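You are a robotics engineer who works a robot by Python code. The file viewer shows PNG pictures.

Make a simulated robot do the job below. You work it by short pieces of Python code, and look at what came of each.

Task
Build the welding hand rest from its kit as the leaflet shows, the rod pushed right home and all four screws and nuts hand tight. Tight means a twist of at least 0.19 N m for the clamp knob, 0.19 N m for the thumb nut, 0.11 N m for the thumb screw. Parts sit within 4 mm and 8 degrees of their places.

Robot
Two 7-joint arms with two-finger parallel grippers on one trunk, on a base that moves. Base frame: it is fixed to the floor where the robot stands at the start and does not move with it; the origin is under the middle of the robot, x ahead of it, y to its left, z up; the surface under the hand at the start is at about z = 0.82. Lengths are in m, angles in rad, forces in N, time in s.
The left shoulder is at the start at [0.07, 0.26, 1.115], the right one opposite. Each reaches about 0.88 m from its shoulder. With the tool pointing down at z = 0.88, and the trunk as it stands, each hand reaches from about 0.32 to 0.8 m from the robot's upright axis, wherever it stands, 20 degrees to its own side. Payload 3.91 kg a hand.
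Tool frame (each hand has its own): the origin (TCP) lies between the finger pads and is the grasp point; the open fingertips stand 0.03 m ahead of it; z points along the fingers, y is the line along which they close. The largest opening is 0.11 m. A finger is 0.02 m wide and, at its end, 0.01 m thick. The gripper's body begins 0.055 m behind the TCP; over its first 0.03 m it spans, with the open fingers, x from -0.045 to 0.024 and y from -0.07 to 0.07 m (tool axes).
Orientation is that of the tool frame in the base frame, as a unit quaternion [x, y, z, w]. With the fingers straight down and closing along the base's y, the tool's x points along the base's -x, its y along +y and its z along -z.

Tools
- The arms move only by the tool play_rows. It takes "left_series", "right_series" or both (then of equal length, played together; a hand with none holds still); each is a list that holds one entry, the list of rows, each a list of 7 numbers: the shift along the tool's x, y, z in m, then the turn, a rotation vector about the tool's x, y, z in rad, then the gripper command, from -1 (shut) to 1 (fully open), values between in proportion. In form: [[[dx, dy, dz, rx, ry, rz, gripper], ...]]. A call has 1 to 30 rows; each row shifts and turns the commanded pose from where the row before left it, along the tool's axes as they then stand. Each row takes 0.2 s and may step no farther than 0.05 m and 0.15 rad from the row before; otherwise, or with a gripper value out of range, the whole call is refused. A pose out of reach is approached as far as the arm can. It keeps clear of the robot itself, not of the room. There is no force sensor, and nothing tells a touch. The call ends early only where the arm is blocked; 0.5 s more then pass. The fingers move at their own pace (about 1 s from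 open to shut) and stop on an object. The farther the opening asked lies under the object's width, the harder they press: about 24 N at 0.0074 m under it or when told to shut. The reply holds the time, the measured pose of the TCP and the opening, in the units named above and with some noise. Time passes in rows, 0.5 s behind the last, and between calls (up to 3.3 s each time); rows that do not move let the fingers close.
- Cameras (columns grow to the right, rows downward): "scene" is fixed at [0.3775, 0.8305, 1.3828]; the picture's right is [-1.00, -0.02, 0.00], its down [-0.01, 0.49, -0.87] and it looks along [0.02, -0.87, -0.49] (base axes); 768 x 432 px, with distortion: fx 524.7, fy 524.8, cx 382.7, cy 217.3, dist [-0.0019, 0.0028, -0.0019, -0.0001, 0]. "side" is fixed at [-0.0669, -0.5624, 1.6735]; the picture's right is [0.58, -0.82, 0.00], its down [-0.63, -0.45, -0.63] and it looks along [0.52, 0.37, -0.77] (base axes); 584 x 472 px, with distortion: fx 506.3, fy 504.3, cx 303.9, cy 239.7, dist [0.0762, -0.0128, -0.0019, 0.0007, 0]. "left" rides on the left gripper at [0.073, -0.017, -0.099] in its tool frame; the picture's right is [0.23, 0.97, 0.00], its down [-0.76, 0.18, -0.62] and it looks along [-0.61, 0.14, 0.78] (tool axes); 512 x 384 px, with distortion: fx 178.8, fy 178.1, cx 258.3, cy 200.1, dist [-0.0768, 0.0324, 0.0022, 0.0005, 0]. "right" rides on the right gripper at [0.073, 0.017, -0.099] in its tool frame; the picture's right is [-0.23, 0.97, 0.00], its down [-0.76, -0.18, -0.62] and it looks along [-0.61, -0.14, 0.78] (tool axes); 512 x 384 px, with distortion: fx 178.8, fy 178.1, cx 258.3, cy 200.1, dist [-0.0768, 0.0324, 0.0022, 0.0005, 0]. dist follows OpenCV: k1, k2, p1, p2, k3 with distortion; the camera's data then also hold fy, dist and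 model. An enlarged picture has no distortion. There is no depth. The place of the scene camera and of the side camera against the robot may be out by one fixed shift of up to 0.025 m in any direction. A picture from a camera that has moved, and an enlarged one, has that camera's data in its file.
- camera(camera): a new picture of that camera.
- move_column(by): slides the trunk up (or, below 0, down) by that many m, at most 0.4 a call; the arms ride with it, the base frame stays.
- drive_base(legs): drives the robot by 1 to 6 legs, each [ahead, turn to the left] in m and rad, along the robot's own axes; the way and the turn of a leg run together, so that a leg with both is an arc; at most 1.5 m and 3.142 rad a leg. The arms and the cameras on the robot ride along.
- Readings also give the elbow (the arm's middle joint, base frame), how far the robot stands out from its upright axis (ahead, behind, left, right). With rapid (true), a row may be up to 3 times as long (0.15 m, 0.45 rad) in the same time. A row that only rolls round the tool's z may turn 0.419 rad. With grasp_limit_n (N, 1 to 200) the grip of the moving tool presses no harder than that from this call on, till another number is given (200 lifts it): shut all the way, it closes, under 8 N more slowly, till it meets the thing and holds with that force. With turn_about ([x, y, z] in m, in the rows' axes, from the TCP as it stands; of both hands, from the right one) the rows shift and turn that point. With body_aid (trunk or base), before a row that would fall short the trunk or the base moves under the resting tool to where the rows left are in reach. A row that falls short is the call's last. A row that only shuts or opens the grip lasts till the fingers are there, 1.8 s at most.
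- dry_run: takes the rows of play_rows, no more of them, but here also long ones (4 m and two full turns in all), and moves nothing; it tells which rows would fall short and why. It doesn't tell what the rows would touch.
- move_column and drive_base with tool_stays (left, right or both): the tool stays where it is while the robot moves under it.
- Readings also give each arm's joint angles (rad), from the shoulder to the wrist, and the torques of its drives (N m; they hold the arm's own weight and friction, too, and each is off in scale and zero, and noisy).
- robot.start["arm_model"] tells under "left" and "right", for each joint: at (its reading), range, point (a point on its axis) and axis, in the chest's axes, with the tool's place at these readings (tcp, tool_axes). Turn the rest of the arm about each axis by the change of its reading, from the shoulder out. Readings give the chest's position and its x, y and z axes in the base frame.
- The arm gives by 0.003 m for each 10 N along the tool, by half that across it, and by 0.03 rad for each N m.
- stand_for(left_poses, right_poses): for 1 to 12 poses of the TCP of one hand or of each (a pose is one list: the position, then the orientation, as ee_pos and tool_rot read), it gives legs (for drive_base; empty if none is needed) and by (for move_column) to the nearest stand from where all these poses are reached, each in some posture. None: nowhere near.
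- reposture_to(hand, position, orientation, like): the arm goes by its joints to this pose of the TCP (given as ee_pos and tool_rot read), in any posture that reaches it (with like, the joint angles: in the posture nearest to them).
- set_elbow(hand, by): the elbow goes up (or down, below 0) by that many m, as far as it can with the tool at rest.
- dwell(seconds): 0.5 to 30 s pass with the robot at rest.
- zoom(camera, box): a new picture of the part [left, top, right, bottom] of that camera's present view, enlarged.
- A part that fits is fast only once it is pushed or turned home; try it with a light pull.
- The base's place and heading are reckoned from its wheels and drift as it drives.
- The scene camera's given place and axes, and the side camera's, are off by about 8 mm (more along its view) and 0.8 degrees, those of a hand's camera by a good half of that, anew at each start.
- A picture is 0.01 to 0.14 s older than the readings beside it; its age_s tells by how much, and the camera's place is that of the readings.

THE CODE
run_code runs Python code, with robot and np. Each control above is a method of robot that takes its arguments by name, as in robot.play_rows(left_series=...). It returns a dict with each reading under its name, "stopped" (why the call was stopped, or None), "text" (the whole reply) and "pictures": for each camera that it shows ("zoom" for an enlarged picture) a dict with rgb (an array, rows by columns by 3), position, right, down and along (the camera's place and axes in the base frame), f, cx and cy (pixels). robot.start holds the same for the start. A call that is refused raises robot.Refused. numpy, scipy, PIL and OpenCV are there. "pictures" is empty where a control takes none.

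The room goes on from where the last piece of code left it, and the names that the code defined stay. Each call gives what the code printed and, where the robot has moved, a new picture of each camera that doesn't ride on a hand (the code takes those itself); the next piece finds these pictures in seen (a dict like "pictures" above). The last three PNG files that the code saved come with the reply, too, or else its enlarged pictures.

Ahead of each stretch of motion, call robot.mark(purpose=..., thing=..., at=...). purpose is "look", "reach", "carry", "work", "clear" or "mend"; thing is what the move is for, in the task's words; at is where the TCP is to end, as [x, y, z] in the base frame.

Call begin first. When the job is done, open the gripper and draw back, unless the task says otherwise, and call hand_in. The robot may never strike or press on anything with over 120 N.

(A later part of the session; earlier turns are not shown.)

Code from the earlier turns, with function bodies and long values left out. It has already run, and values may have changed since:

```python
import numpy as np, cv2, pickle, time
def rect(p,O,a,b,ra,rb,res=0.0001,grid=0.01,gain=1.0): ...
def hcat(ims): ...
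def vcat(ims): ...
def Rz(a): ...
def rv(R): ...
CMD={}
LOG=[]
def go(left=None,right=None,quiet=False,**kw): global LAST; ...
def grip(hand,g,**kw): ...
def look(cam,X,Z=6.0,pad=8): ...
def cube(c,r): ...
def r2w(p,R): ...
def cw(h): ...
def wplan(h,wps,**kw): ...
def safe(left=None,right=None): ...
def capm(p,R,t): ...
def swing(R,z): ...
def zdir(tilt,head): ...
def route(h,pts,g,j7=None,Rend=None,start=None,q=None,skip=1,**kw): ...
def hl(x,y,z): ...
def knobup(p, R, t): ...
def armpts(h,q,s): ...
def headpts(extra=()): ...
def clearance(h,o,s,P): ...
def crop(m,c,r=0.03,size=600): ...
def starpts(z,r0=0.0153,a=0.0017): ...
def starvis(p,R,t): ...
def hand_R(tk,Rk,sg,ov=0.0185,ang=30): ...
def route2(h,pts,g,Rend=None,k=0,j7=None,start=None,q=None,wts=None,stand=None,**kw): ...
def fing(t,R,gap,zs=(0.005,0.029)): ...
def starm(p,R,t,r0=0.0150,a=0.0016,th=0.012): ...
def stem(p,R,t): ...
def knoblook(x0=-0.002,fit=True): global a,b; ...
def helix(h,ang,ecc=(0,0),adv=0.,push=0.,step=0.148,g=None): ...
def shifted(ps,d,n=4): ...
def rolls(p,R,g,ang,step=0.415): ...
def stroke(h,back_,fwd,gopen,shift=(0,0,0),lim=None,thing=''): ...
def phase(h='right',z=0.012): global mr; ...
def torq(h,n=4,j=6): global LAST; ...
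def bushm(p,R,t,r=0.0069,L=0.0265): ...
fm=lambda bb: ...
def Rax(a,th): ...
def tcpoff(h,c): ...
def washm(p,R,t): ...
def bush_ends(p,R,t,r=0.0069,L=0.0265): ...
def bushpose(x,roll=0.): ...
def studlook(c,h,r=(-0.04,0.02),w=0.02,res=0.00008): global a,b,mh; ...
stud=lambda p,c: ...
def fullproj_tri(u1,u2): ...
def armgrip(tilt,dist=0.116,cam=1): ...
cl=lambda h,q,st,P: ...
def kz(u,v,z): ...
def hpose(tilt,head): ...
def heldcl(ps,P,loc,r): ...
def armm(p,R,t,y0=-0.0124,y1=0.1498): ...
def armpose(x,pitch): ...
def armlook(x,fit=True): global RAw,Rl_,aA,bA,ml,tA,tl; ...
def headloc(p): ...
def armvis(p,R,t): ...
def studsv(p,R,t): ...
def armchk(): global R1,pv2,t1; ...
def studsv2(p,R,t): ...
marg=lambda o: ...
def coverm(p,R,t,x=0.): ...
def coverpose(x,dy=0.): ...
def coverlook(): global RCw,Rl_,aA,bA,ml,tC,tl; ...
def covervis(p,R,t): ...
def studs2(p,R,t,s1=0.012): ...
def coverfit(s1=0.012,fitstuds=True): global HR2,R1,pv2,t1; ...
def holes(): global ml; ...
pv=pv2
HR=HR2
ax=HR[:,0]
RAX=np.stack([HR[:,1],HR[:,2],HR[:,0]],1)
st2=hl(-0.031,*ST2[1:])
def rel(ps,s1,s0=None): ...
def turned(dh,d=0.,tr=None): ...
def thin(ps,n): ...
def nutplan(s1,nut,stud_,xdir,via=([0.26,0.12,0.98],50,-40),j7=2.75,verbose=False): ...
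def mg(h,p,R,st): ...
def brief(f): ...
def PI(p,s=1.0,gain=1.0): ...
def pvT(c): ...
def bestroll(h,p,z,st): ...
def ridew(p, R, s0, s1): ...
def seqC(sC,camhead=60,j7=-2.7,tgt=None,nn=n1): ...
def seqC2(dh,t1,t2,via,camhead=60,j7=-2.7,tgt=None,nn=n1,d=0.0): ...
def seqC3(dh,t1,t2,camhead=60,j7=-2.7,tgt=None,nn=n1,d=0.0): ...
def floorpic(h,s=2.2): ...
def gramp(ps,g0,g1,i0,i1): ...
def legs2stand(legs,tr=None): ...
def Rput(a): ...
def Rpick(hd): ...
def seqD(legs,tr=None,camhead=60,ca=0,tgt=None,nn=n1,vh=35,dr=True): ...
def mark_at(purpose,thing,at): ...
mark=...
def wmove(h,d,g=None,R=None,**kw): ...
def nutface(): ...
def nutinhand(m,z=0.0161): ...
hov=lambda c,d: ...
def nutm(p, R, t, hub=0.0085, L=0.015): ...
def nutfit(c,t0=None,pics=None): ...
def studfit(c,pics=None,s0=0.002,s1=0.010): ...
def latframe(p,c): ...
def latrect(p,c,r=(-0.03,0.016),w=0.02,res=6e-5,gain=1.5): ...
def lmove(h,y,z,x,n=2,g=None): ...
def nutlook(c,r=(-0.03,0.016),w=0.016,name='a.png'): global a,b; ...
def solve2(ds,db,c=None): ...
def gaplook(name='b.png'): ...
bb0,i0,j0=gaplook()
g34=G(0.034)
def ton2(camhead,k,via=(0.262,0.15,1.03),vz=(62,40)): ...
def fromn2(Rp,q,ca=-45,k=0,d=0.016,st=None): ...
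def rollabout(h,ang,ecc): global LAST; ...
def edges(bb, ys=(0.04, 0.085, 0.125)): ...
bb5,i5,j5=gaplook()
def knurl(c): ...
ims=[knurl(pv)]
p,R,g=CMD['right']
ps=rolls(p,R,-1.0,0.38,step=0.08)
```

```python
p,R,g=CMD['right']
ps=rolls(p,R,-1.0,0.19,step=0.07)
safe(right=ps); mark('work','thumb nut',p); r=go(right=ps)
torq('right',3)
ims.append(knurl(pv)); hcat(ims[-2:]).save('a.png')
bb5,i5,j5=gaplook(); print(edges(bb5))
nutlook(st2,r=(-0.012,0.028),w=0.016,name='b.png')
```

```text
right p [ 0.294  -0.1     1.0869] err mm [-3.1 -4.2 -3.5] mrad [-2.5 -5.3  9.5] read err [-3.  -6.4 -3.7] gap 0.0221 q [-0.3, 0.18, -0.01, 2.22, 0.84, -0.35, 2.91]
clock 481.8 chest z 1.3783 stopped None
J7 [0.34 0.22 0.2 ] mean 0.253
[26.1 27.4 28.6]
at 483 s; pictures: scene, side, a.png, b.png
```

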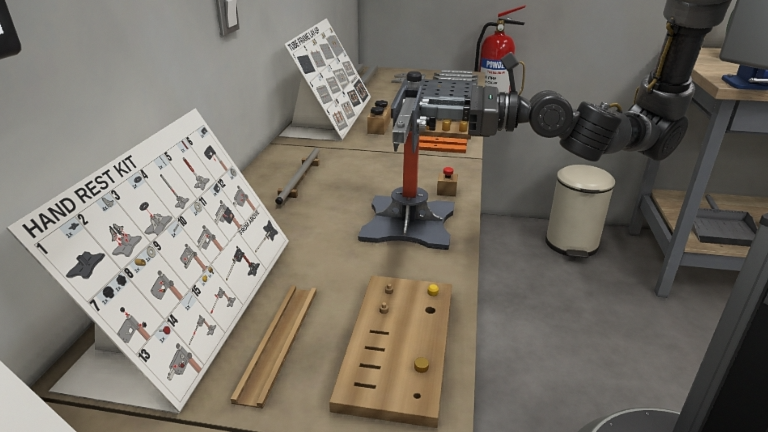

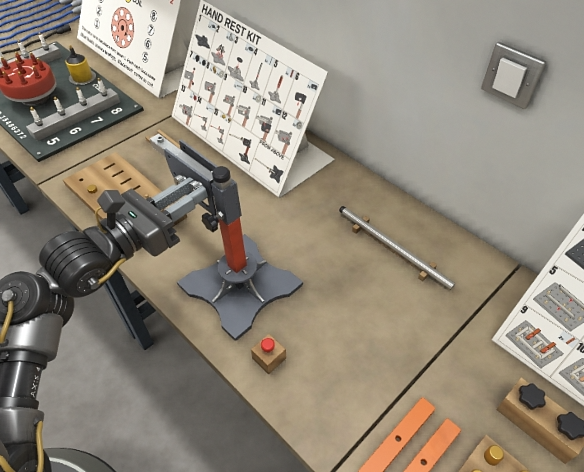

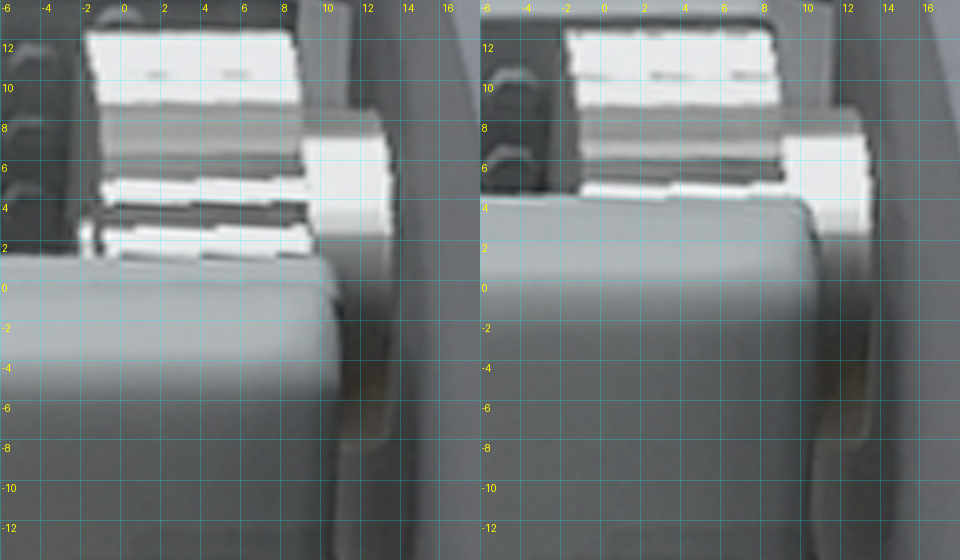

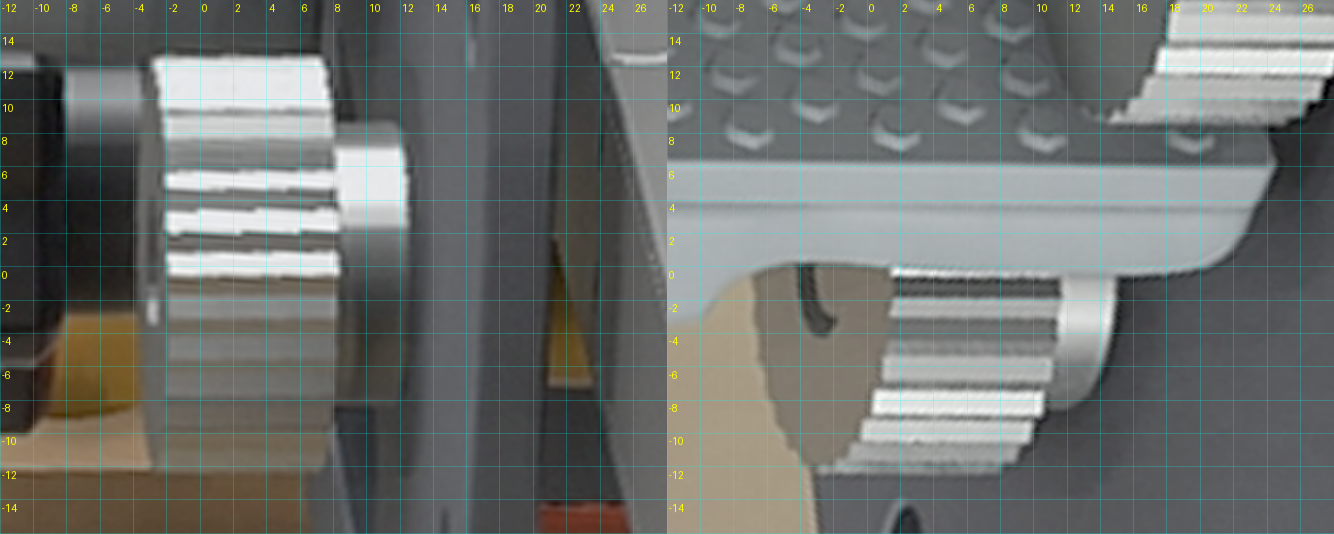

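```python
p,R,g=CMD['right']
ps=[(p,R,g34)]+rolls(p,R,g34,-np.pi/2)
R2=ps[-1][1]; ps+=[(p,R2,-1.0)]+rolls(p,R2,-1.0,0.6,step=0.1)
safe(right=ps); mark('work','thumb nut',p); r=go(right=ps,grasp_limit_n=200)
torq('right',3)
ims.append(knurl(pv)); hcat(ims[-2:]).save('a.png')
bb5,i5,j5=gaplook(); print(edges(bb5))
```

```text
right p [ 0.2948 -0.1007  1.0869] err mm [-2.2 -4.9 -3.5] mrad [-6.   1.6  2.2] read err [-2.8 -6.6 -3.5] gap 0.0222 q [-0.29, 0.18, -0.02, 2.22, 0.86, -0.36, 1.93]
clock 487.0 chest z 1.3781 stopped None
J7 [0.44 0.32 0.24] mean 0.333
[26.  27.3 28.6]
at 488 s; pictures: scene, side, a.png
```

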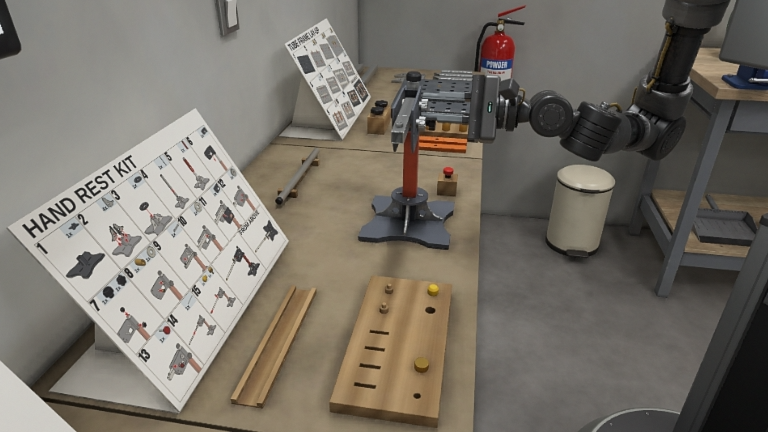

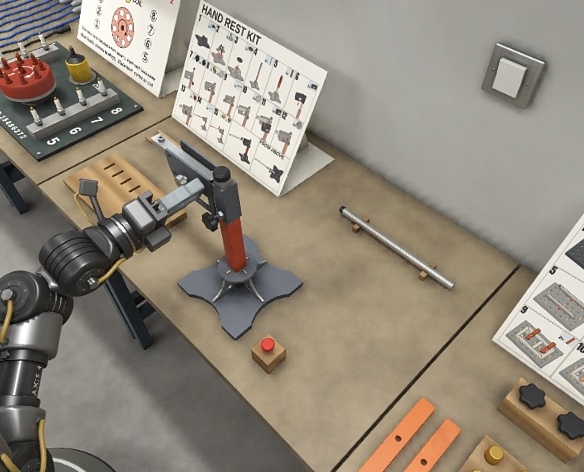

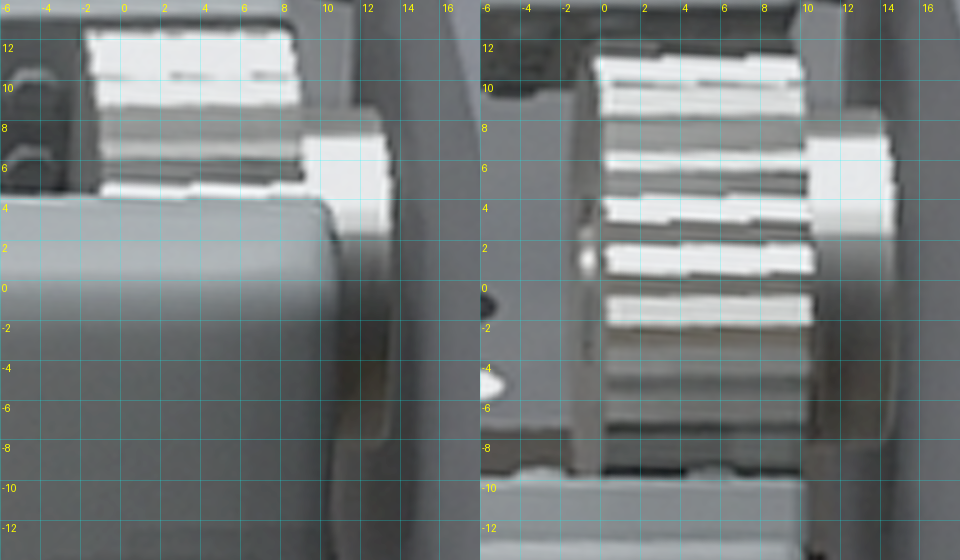

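```python
a2=look('scene',cube(hl(0,0.04,0.065),0.035))
i1_=rect(a2,hl(0,0.0403,0.0),ax,HR[:,2],(-0.036,0.024),(0.04,0.09),res=5e-5,grid=0.002,gain=2.0)
i1_.save('a.png')
bb6,i6,j6=gaplook()
def strip(bb,z,y0=0.03,y1=0.056): return rect(bb,hl(0,0,z),ax,HR[:,1],(-0.022,0.024),(y0,y1),res=5e-5,grid=0.002,gain=1.8)
vcat([strip(bb0,0.070,0.036,0.056),strip(bb6,0.070,0.036,0.056),strip(bb6,0.081,0.036,0.056)]).save('b.png')
```

```text
at 488 s; pictures: a.png, b.png
```

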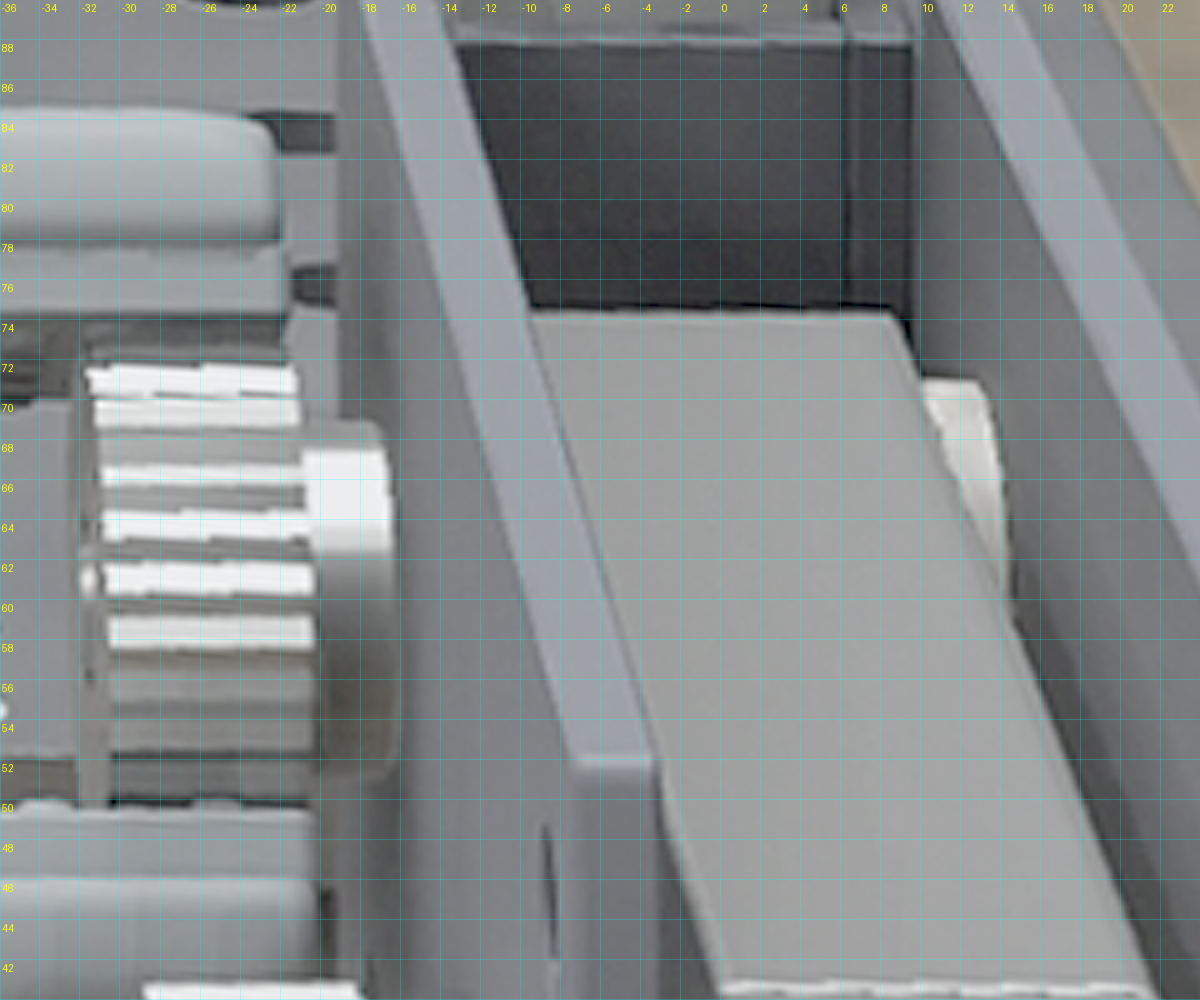

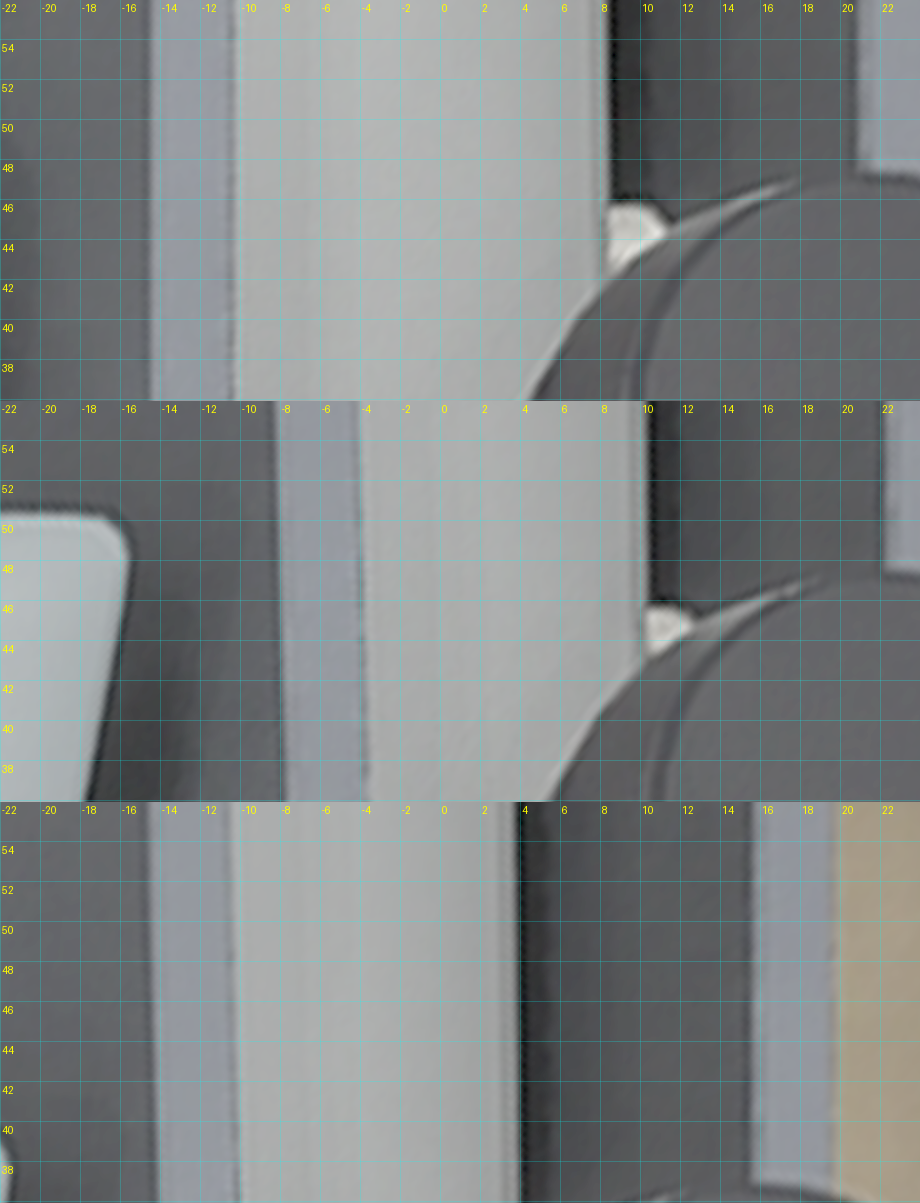

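```python
p,R,g=CMD['right']
ps=rolls(p,R,-1.0,0.6,step=0.1)
safe(right=ps); mark('work','thumb nut',p); r=go(right=ps)
torq('right',3)
ims.append(knurl(pv)); hcat(ims[-2:]).save('a.png')
bb5,i5,j5=gaplook(); print(edges(bb5))
```

```text
right p [ 0.2953 -0.1023  1.0872] err mm [-1.7 -6.4 -3.2] mrad [-4.1 -7.2  6.1] read err [-1.1 -4.8 -2.7] gap 0.0232 q [-0.3, 0.18, -0.01, 2.22, 0.85, -0.35, 2.54]
clock 489.7 chest z 1.3786 stopped None
J7 [0.29 0.25 0.2 ] mean 0.247
[26.  27.2 28.4]
at 491 s; pictures: scene, side, a.png
```

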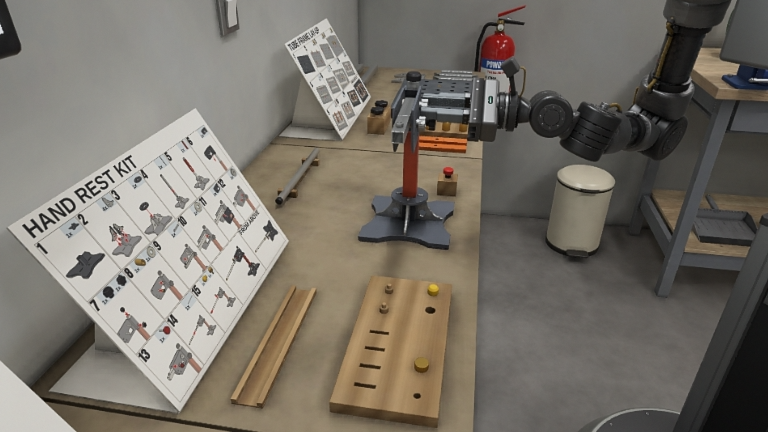

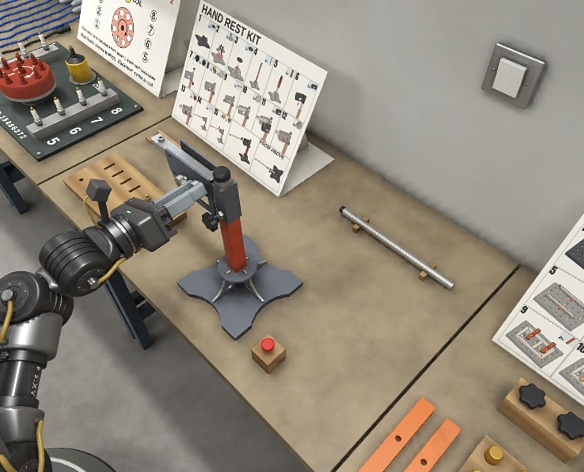

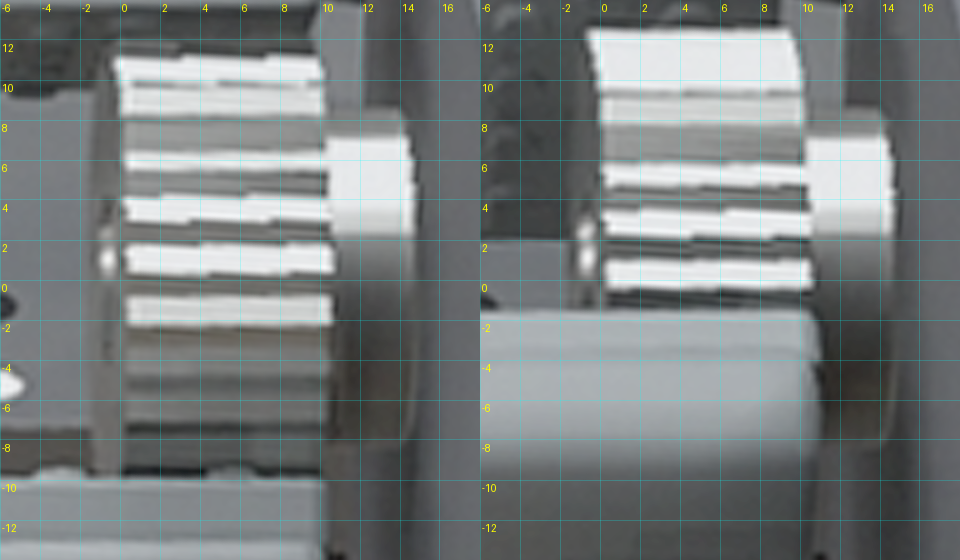

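```python
ent=[(r_,c) for r_,c in LOG if abs(r_['clock']-450.2)<0.2][0]
p2w,R2w=r2w(*ent[1]['right'][:2]); R2w=R2w@Rz(-np.pi/4-0.02)
pw,Rw=cw('right')
print(np.round(RAX.T@(p2w-st2)*1000,1),np.round(rv(Rw.T@R2w),2))
mark('clear','thumb nut',CMD['right'][0]); grip('right',g34)
ps=wplan('right',[(pw-ax*0.019,Rw,g34,0.006),(p2w-ax*0.019,R2w,g34,0.006),(p2w+ax*0.0005,R2w,g34,0)],vmax=0.025)
print(np.round([RAX.T@(r2w(p,R)[0]-pw)*1000 for p,R,g in ps],1))
safe(right=ps); mark('reach','thumb nut',ps[-1][0]); r=go(right=ps)
nutlook(st2,r=(-0.014,0.028),w=0.022,name='a.png')
nutlook(pv,r=(-0.014,0.028),w=0.016,name='b.png')
bb7,i7,j7_=gaplook(); print(edges(bb7)); i7.save('c.png')
```

```text
[  5.2   3.8 -20.9] [ 0.    0.   -0.54]
right p [ 0.2955 -0.1011  1.0873] err mm [-1.5 -5.3 -3.1] mrad [-4.5 -6.8  4.8] read err [-0.8 -6.4 -3.6] gap 0.0335 q [-0.3, 0.18, -0.01, 2.22, 0.85, -0.35, 2.54]
clock 491.4 chest z 1.3786 stopped None
[[ -0.    0.   -8. ]
 [  5.3  -1.9 -19. ]
 [ 15.   -5.3 -19. ]
 [ 24.7  -8.8 -19. ]
 [ 34.4 -12.2 -18.9]
 [ 43.6 -15.4 -17.6]
 [ 44.3 -15.7  -4.4]
 [ 44.3 -15.7   0.6]]
right p [ 0.3034 -0.0594  1.0697] err mm [-2.2 -6.8 -4.4] mrad [ 2.6 -2.   3.9] read err [-1.8 -5.6 -3.3] gap 0.0335 q [-0.22, 0.11, -0.09, 2.13, 0.89, -0.28, 1.94]
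clock 493.5 chest z 1.3783 stopped None
[26.  27.3 28.4]
at 493 s; pictures: scene, side, a.png, b.png, c.png
```

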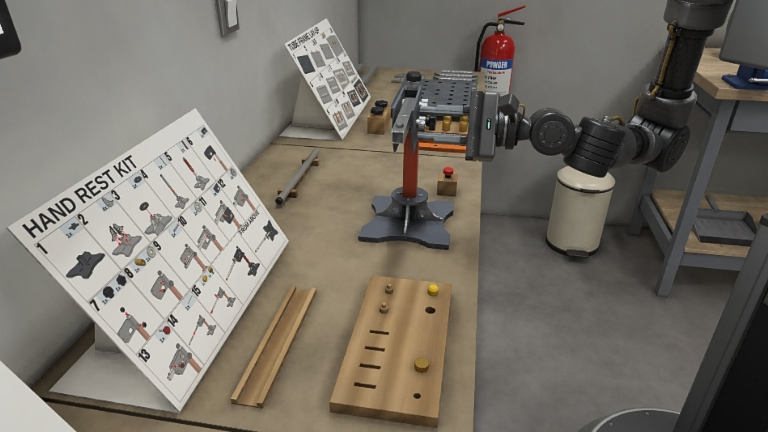

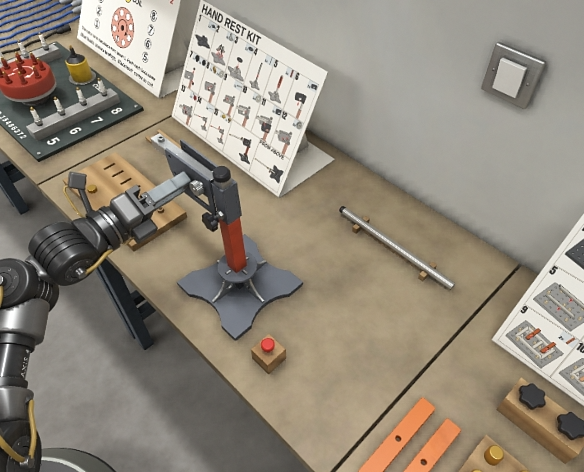

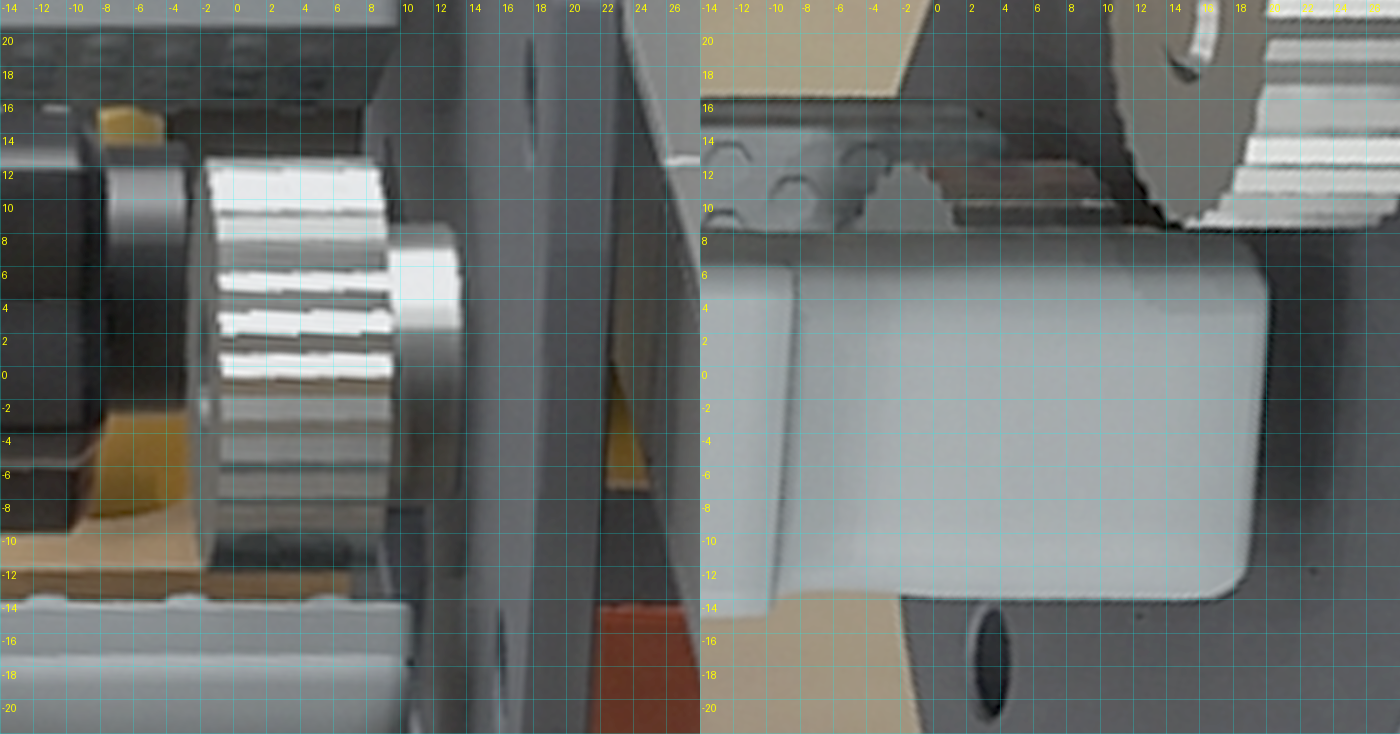

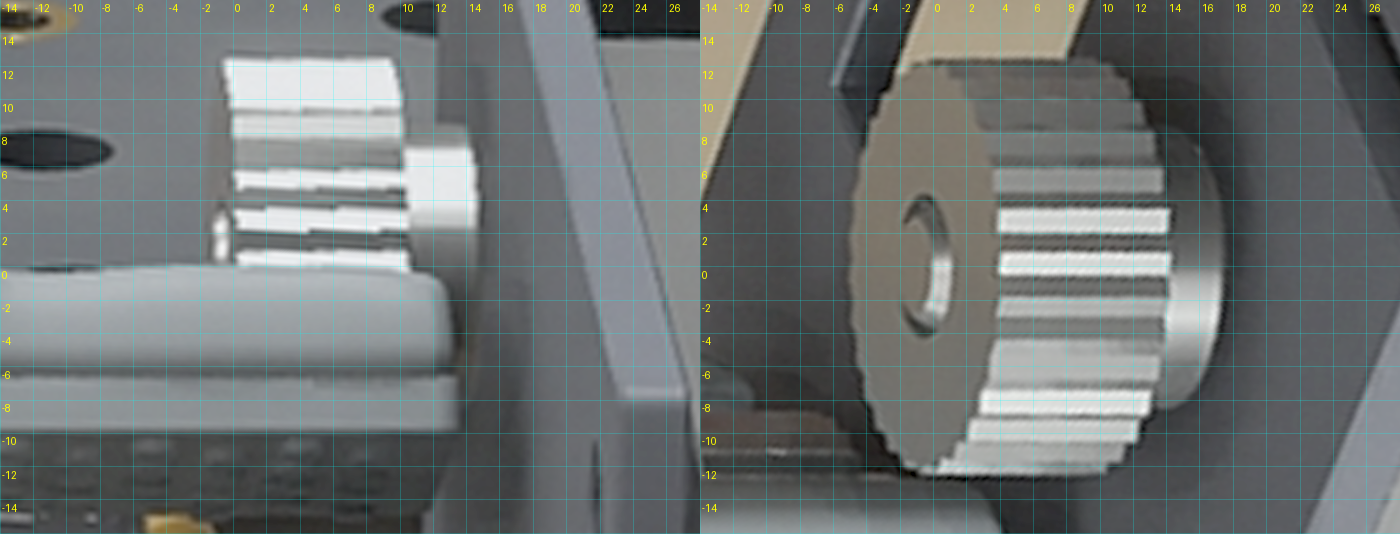

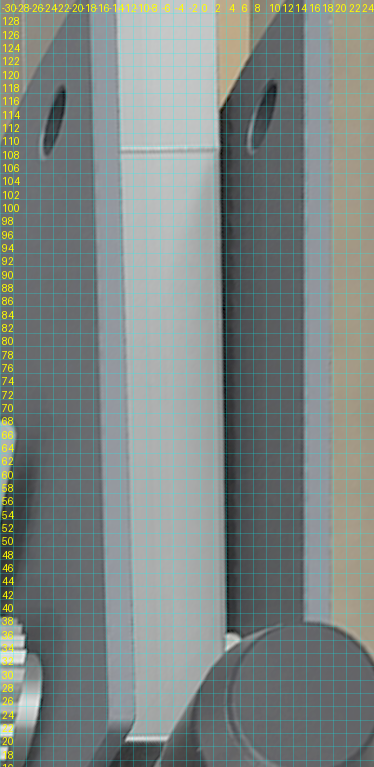

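```python
ims=[knurl(st2)]
p,R,g=CMD['right']
ps=[(p,R,-1.0)]+rolls(p,R,-1.0,0.31,step=0.08)
safe(right=ps); mark('work','thumb nut',p); r=go(right=ps,grasp_limit_n=200)
torq('right',2)
ims.append(knurl(st2)); hcat(ims[-2:]).save('a.png')
bb5,i5,j5=gaplook(); print(edges(bb5))
```

```text
right p [ 0.3037 -0.0573  1.0697] err mm [-1.9 -4.7 -4.4] mrad [-5.5 -1.9  2.7] read err [-2.4 -6.  -4. ] gap 0.0233 q [-0.22, 0.09, -0.07, 2.13, 0.86, -0.28, 2.24]
clock 495.7 chest z 1.3783 stopped None
J7 [0.28 0.25] mean 0.265
[26.  27.3 28.5]
at 496 s; pictures: scene, side, a.png
```

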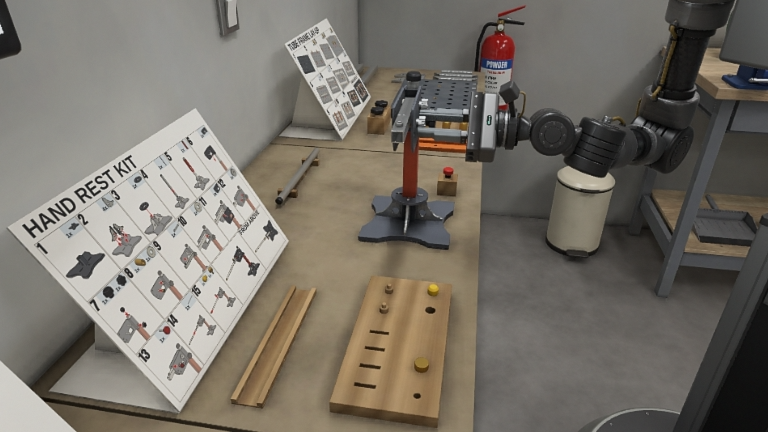

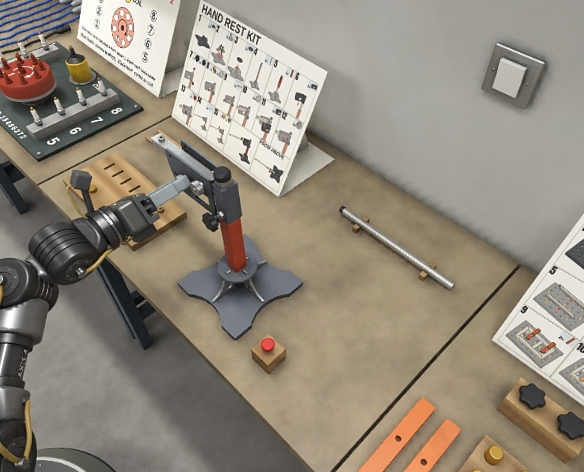

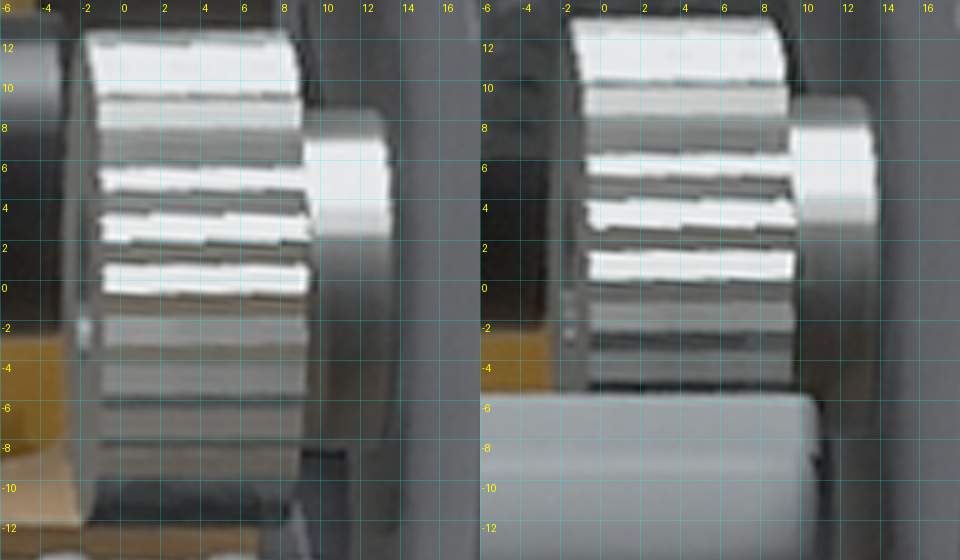

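```python
ent=[(r_,c) for r_,c in LOG if abs(r_['clock']-487.0)<0.2][0]
p1w,R1w=r2w(*ent[1]['right'][:2]); R1w=R1w@Rz(-0.04)
pw,Rw=cw('right')
mark('clear','thumb nut',CMD['right'][0]); grip('right',g34)
ps=wplan('right',[(pw-ax*0.02,Rw,g34,0.006),(p1w-ax*0.018,R1w,g34,0.006),(p1w+ax*0.0012,R1w,g34,0)],vmax=0.025)
print(np.round([RAX.T@(r2w(p,R)[0]-pw)*1000 for p,R,g in ps],1))
safe(right=ps); mark('reach','thumb nut',ps[-1][0]); r=go(right=ps)
ims=[knurl(pv)]
mark('work','thumb nut',CMD['right'][0]); r=grip('right',-1.0,grasp_limit_n=200); print(r['right_joint torques'][6])
ims.append(knurl(pv)); hcat(ims[-2:]).save('a.png')
```

```text
right p [ 0.3032 -0.0575  1.0709] err mm [-2.4 -4.9 -3.2] mrad [3.  0.7 2.1] read err [-1.7 -6.5 -2.5] gap 0.0336 q [-0.22, 0.09, -0.07, 2.13, 0.86, -0.28, 2.24]
clock 497.2 chest z 1.3783 stopped None
[[  0.   -0.   -7.6]
 [ -6.    2.1 -19.8]
 [-18.8   6.7 -19.4]
 [-31.7  11.2 -19. ]
 [-43.6  15.4 -16.8]
 [-44.3  15.7  -4.1]
 [-44.3  15.7   0.6]]
right p [ 0.2974 -0.1004  1.0872] err mm [-0.8 -4.3 -3.2] mrad [ 1.  -1.1  6.2] read err [-0.5 -4.9 -3.2] gap 0.0336 q [-0.29, 0.18, -0.02, 2.22, 0.86, -0.36, 1.9]
clock 498.9 chest z 1.3783 stopped None
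right p [ 0.2969 -0.1007  1.0872] err mm [-1.3 -4.7 -3.2] mrad [ 0.2 -0.4  6.9] read err [-1.  -5.3 -3.2] gap 0.024 q [-0.3, 0.18, -0.02, 2.22, 0.85, -0.36, 1.9]
clock 499.5 chest z 1.3783 stopped None
0.18
at 500 s; pictures: scene, side, a.png
```

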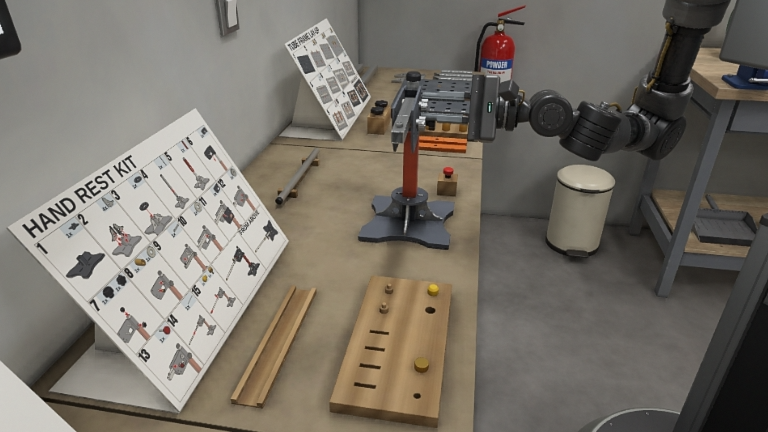

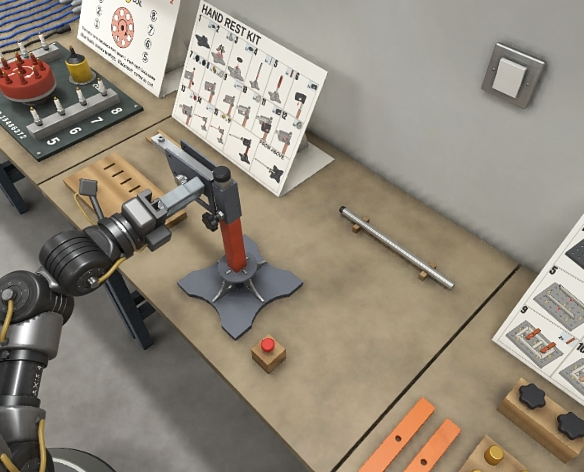

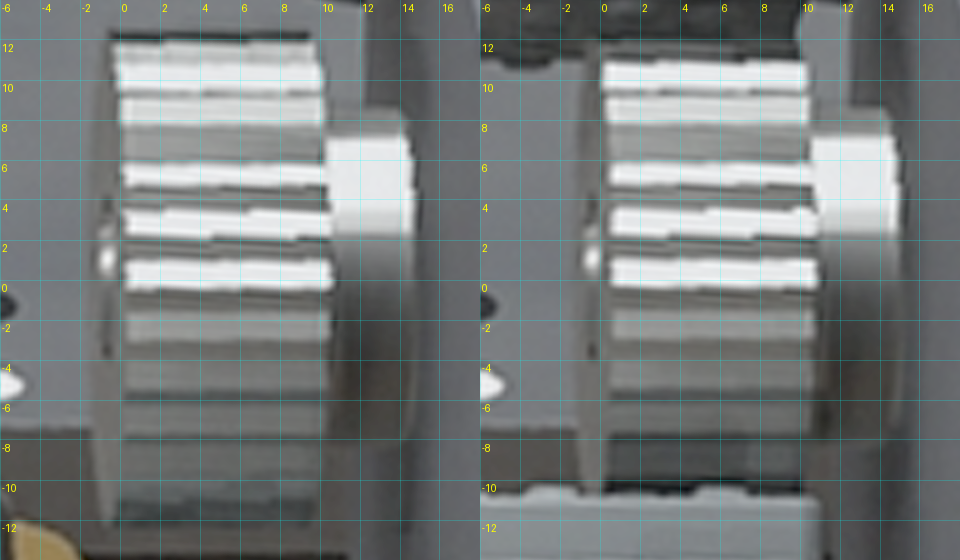

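```python
for ang in (0.42,0.14):
    p,R,g=CMD['right']
    ps=rolls(p,R,-1.0,ang,step=0.11 if ang>0.2 else 0.05)
    mark('work','thumb nut',p); r=go(right=ps); print(r['right_joint torques'][6])
    ims.append(knurl(pv))
hcat(ims[-3:]).save('a.png')
```

```text
right p [ 0.2952 -0.1023  1.0864] err mm [-3.  -6.3 -4. ] mrad [-12.8  -1.6   5.6] read err [-2.4 -6.1 -2.6] gap 0.0221 q [-0.3, 0.18, -0.01, 2.22, 0.84, -0.36, 2.31]
clock 500.7 chest z 1.3762 stopped None
0.5
right p [ 0.2964 -0.1015  1.0878] err mm [-1.9 -5.5 -2.6] mrad [-4.5 -6.6  6.9] read err [-2.3 -5.9 -2.3] gap 0.023 q [-0.3, 0.17, -0.0, 2.22, 0.84, -0.35, 2.46]
clock 501.6 chest z 1.3762 stopped None
0.39
at 502 s; pictures: scene, side, a.png
```

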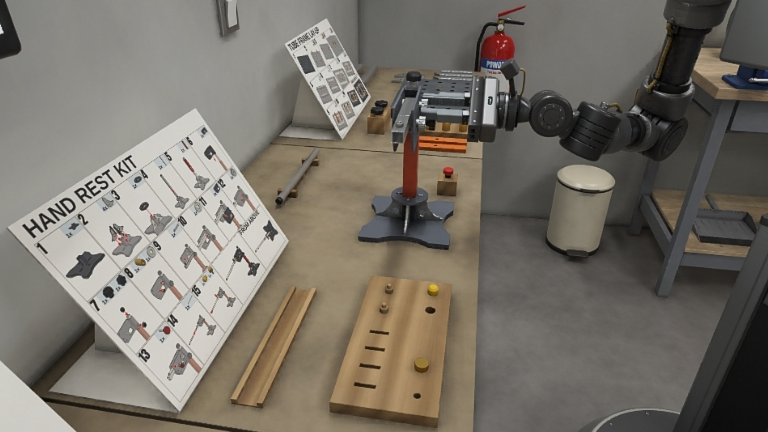

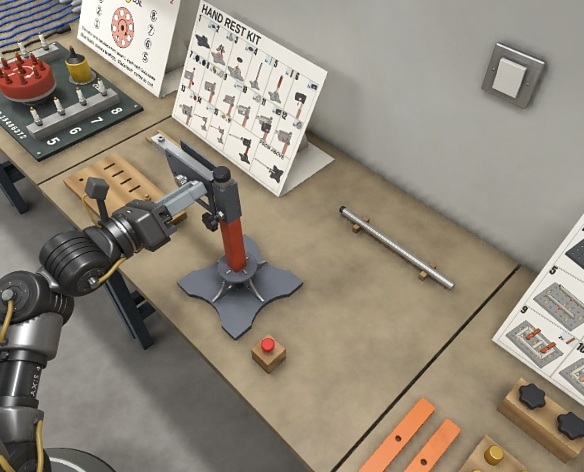

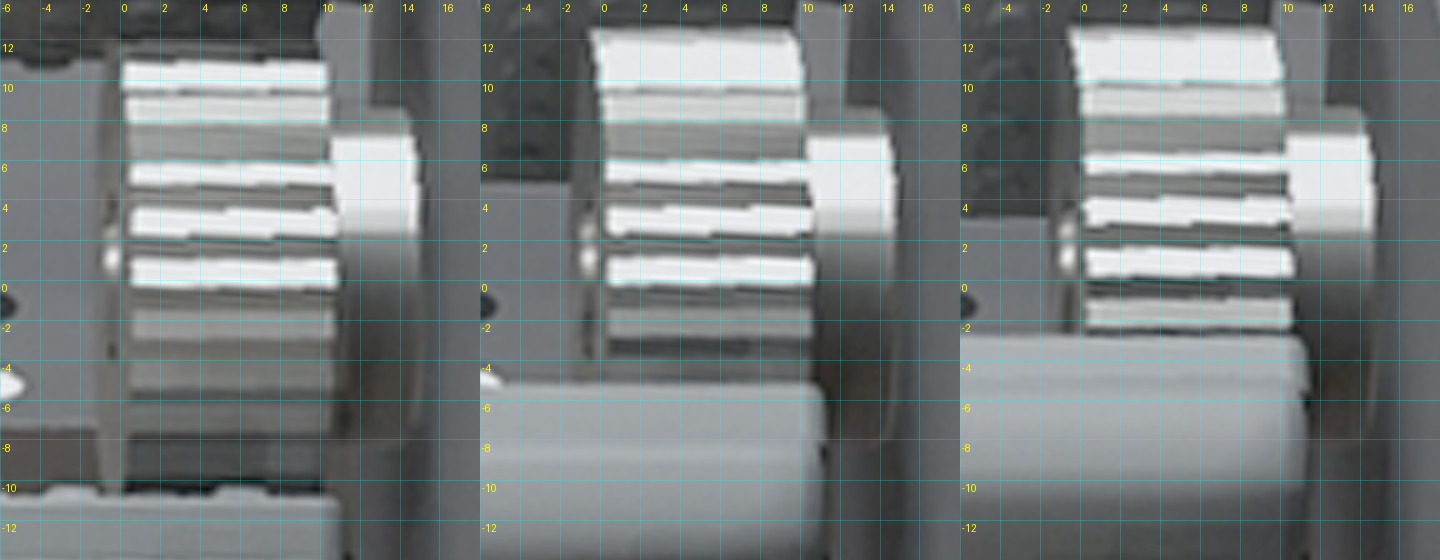

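```python
p,R,g=CMD['right']
ps=rolls(p,R,-1.0,-0.9,step=0.1)
safe(right=ps); mark('mend','thumb nut',p); r=go(right=ps); print(r['right_joint torques'][6])
ims.append(knurl(pv)); hcat(ims[-2:]).save('a.png')
bb5,i5,j5=gaplook(); print(edges(bb5))
```

```text
right p [ 0.2962 -0.101   1.0866] err mm [-2.  -4.9 -3.7] mrad [ 8.8 -5.5  8.3] read err [-2.7 -6.  -2.4] gap 0.0223 q [-0.3, 0.2, -0.03, 2.22, 0.87, -0.36, 1.58]
clock 503.7 chest z 1.3761 stopped None
-0.14
[26.6 27.4 28.2]
at 504 s; pictures: scene, side, a.png
```

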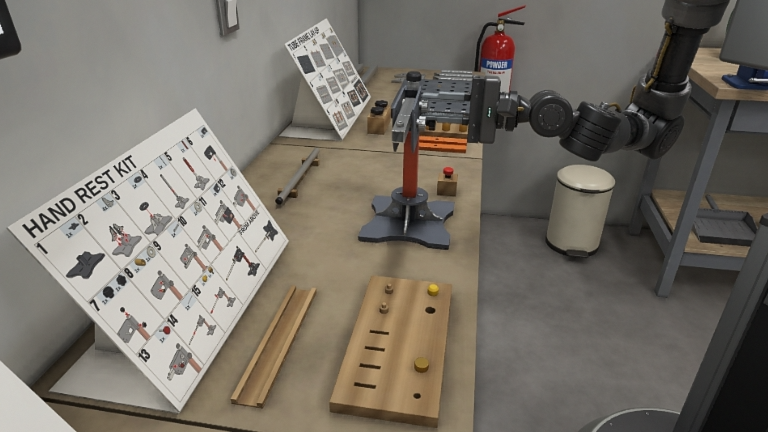

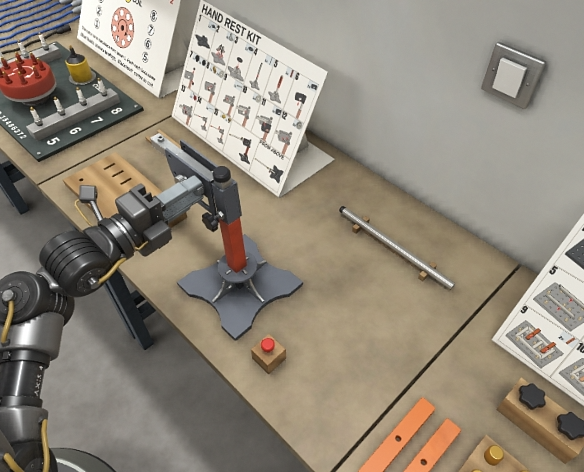

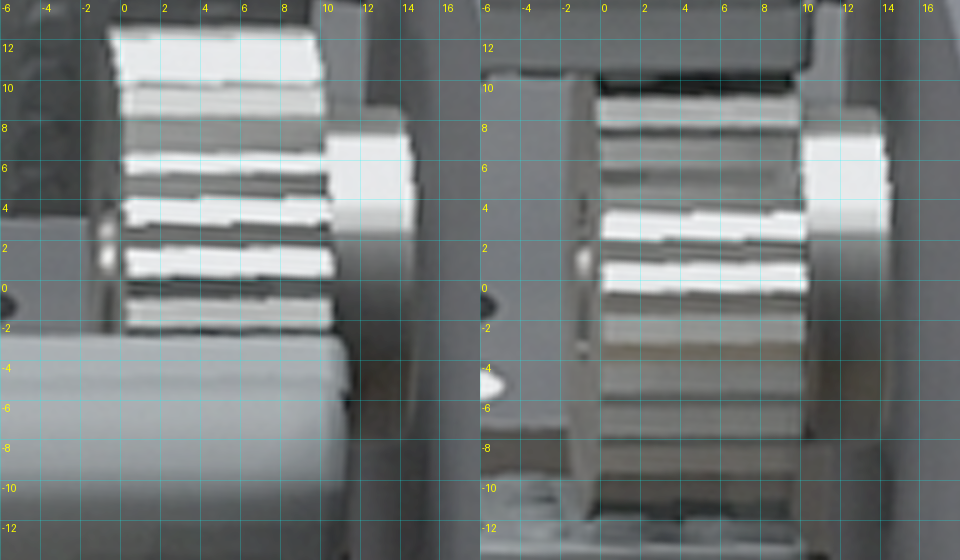

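```python
p,R,g=CMD['right']
ps=rolls(p,R,-1.0,-4.2)
safe(right=ps); mark('mend','thumb nut',p); r=go(right=ps); print(r['right_joint torques'][6])
nutlook(pv,r=(-0.014,0.028),w=0.018)
bb5,i5,j5=gaplook(); print(edges(bb5))
```

```text
right p [ 0.2954 -0.1012  1.0878] err mm [-2.8 -5.1 -2.5] mrad [ 2.7 -0.5  5.8] read err [-2.6 -5.9 -2.2] gap 0.0224 q [-0.28, 0.3, -0.16, 2.22, 1.03, -0.37, -2.62]
clock 506.2 chest z 1.3782 stopped None
0.02
[31.7 27.7 28. ]
at 506 s; pictures: scene, side, a.png
```

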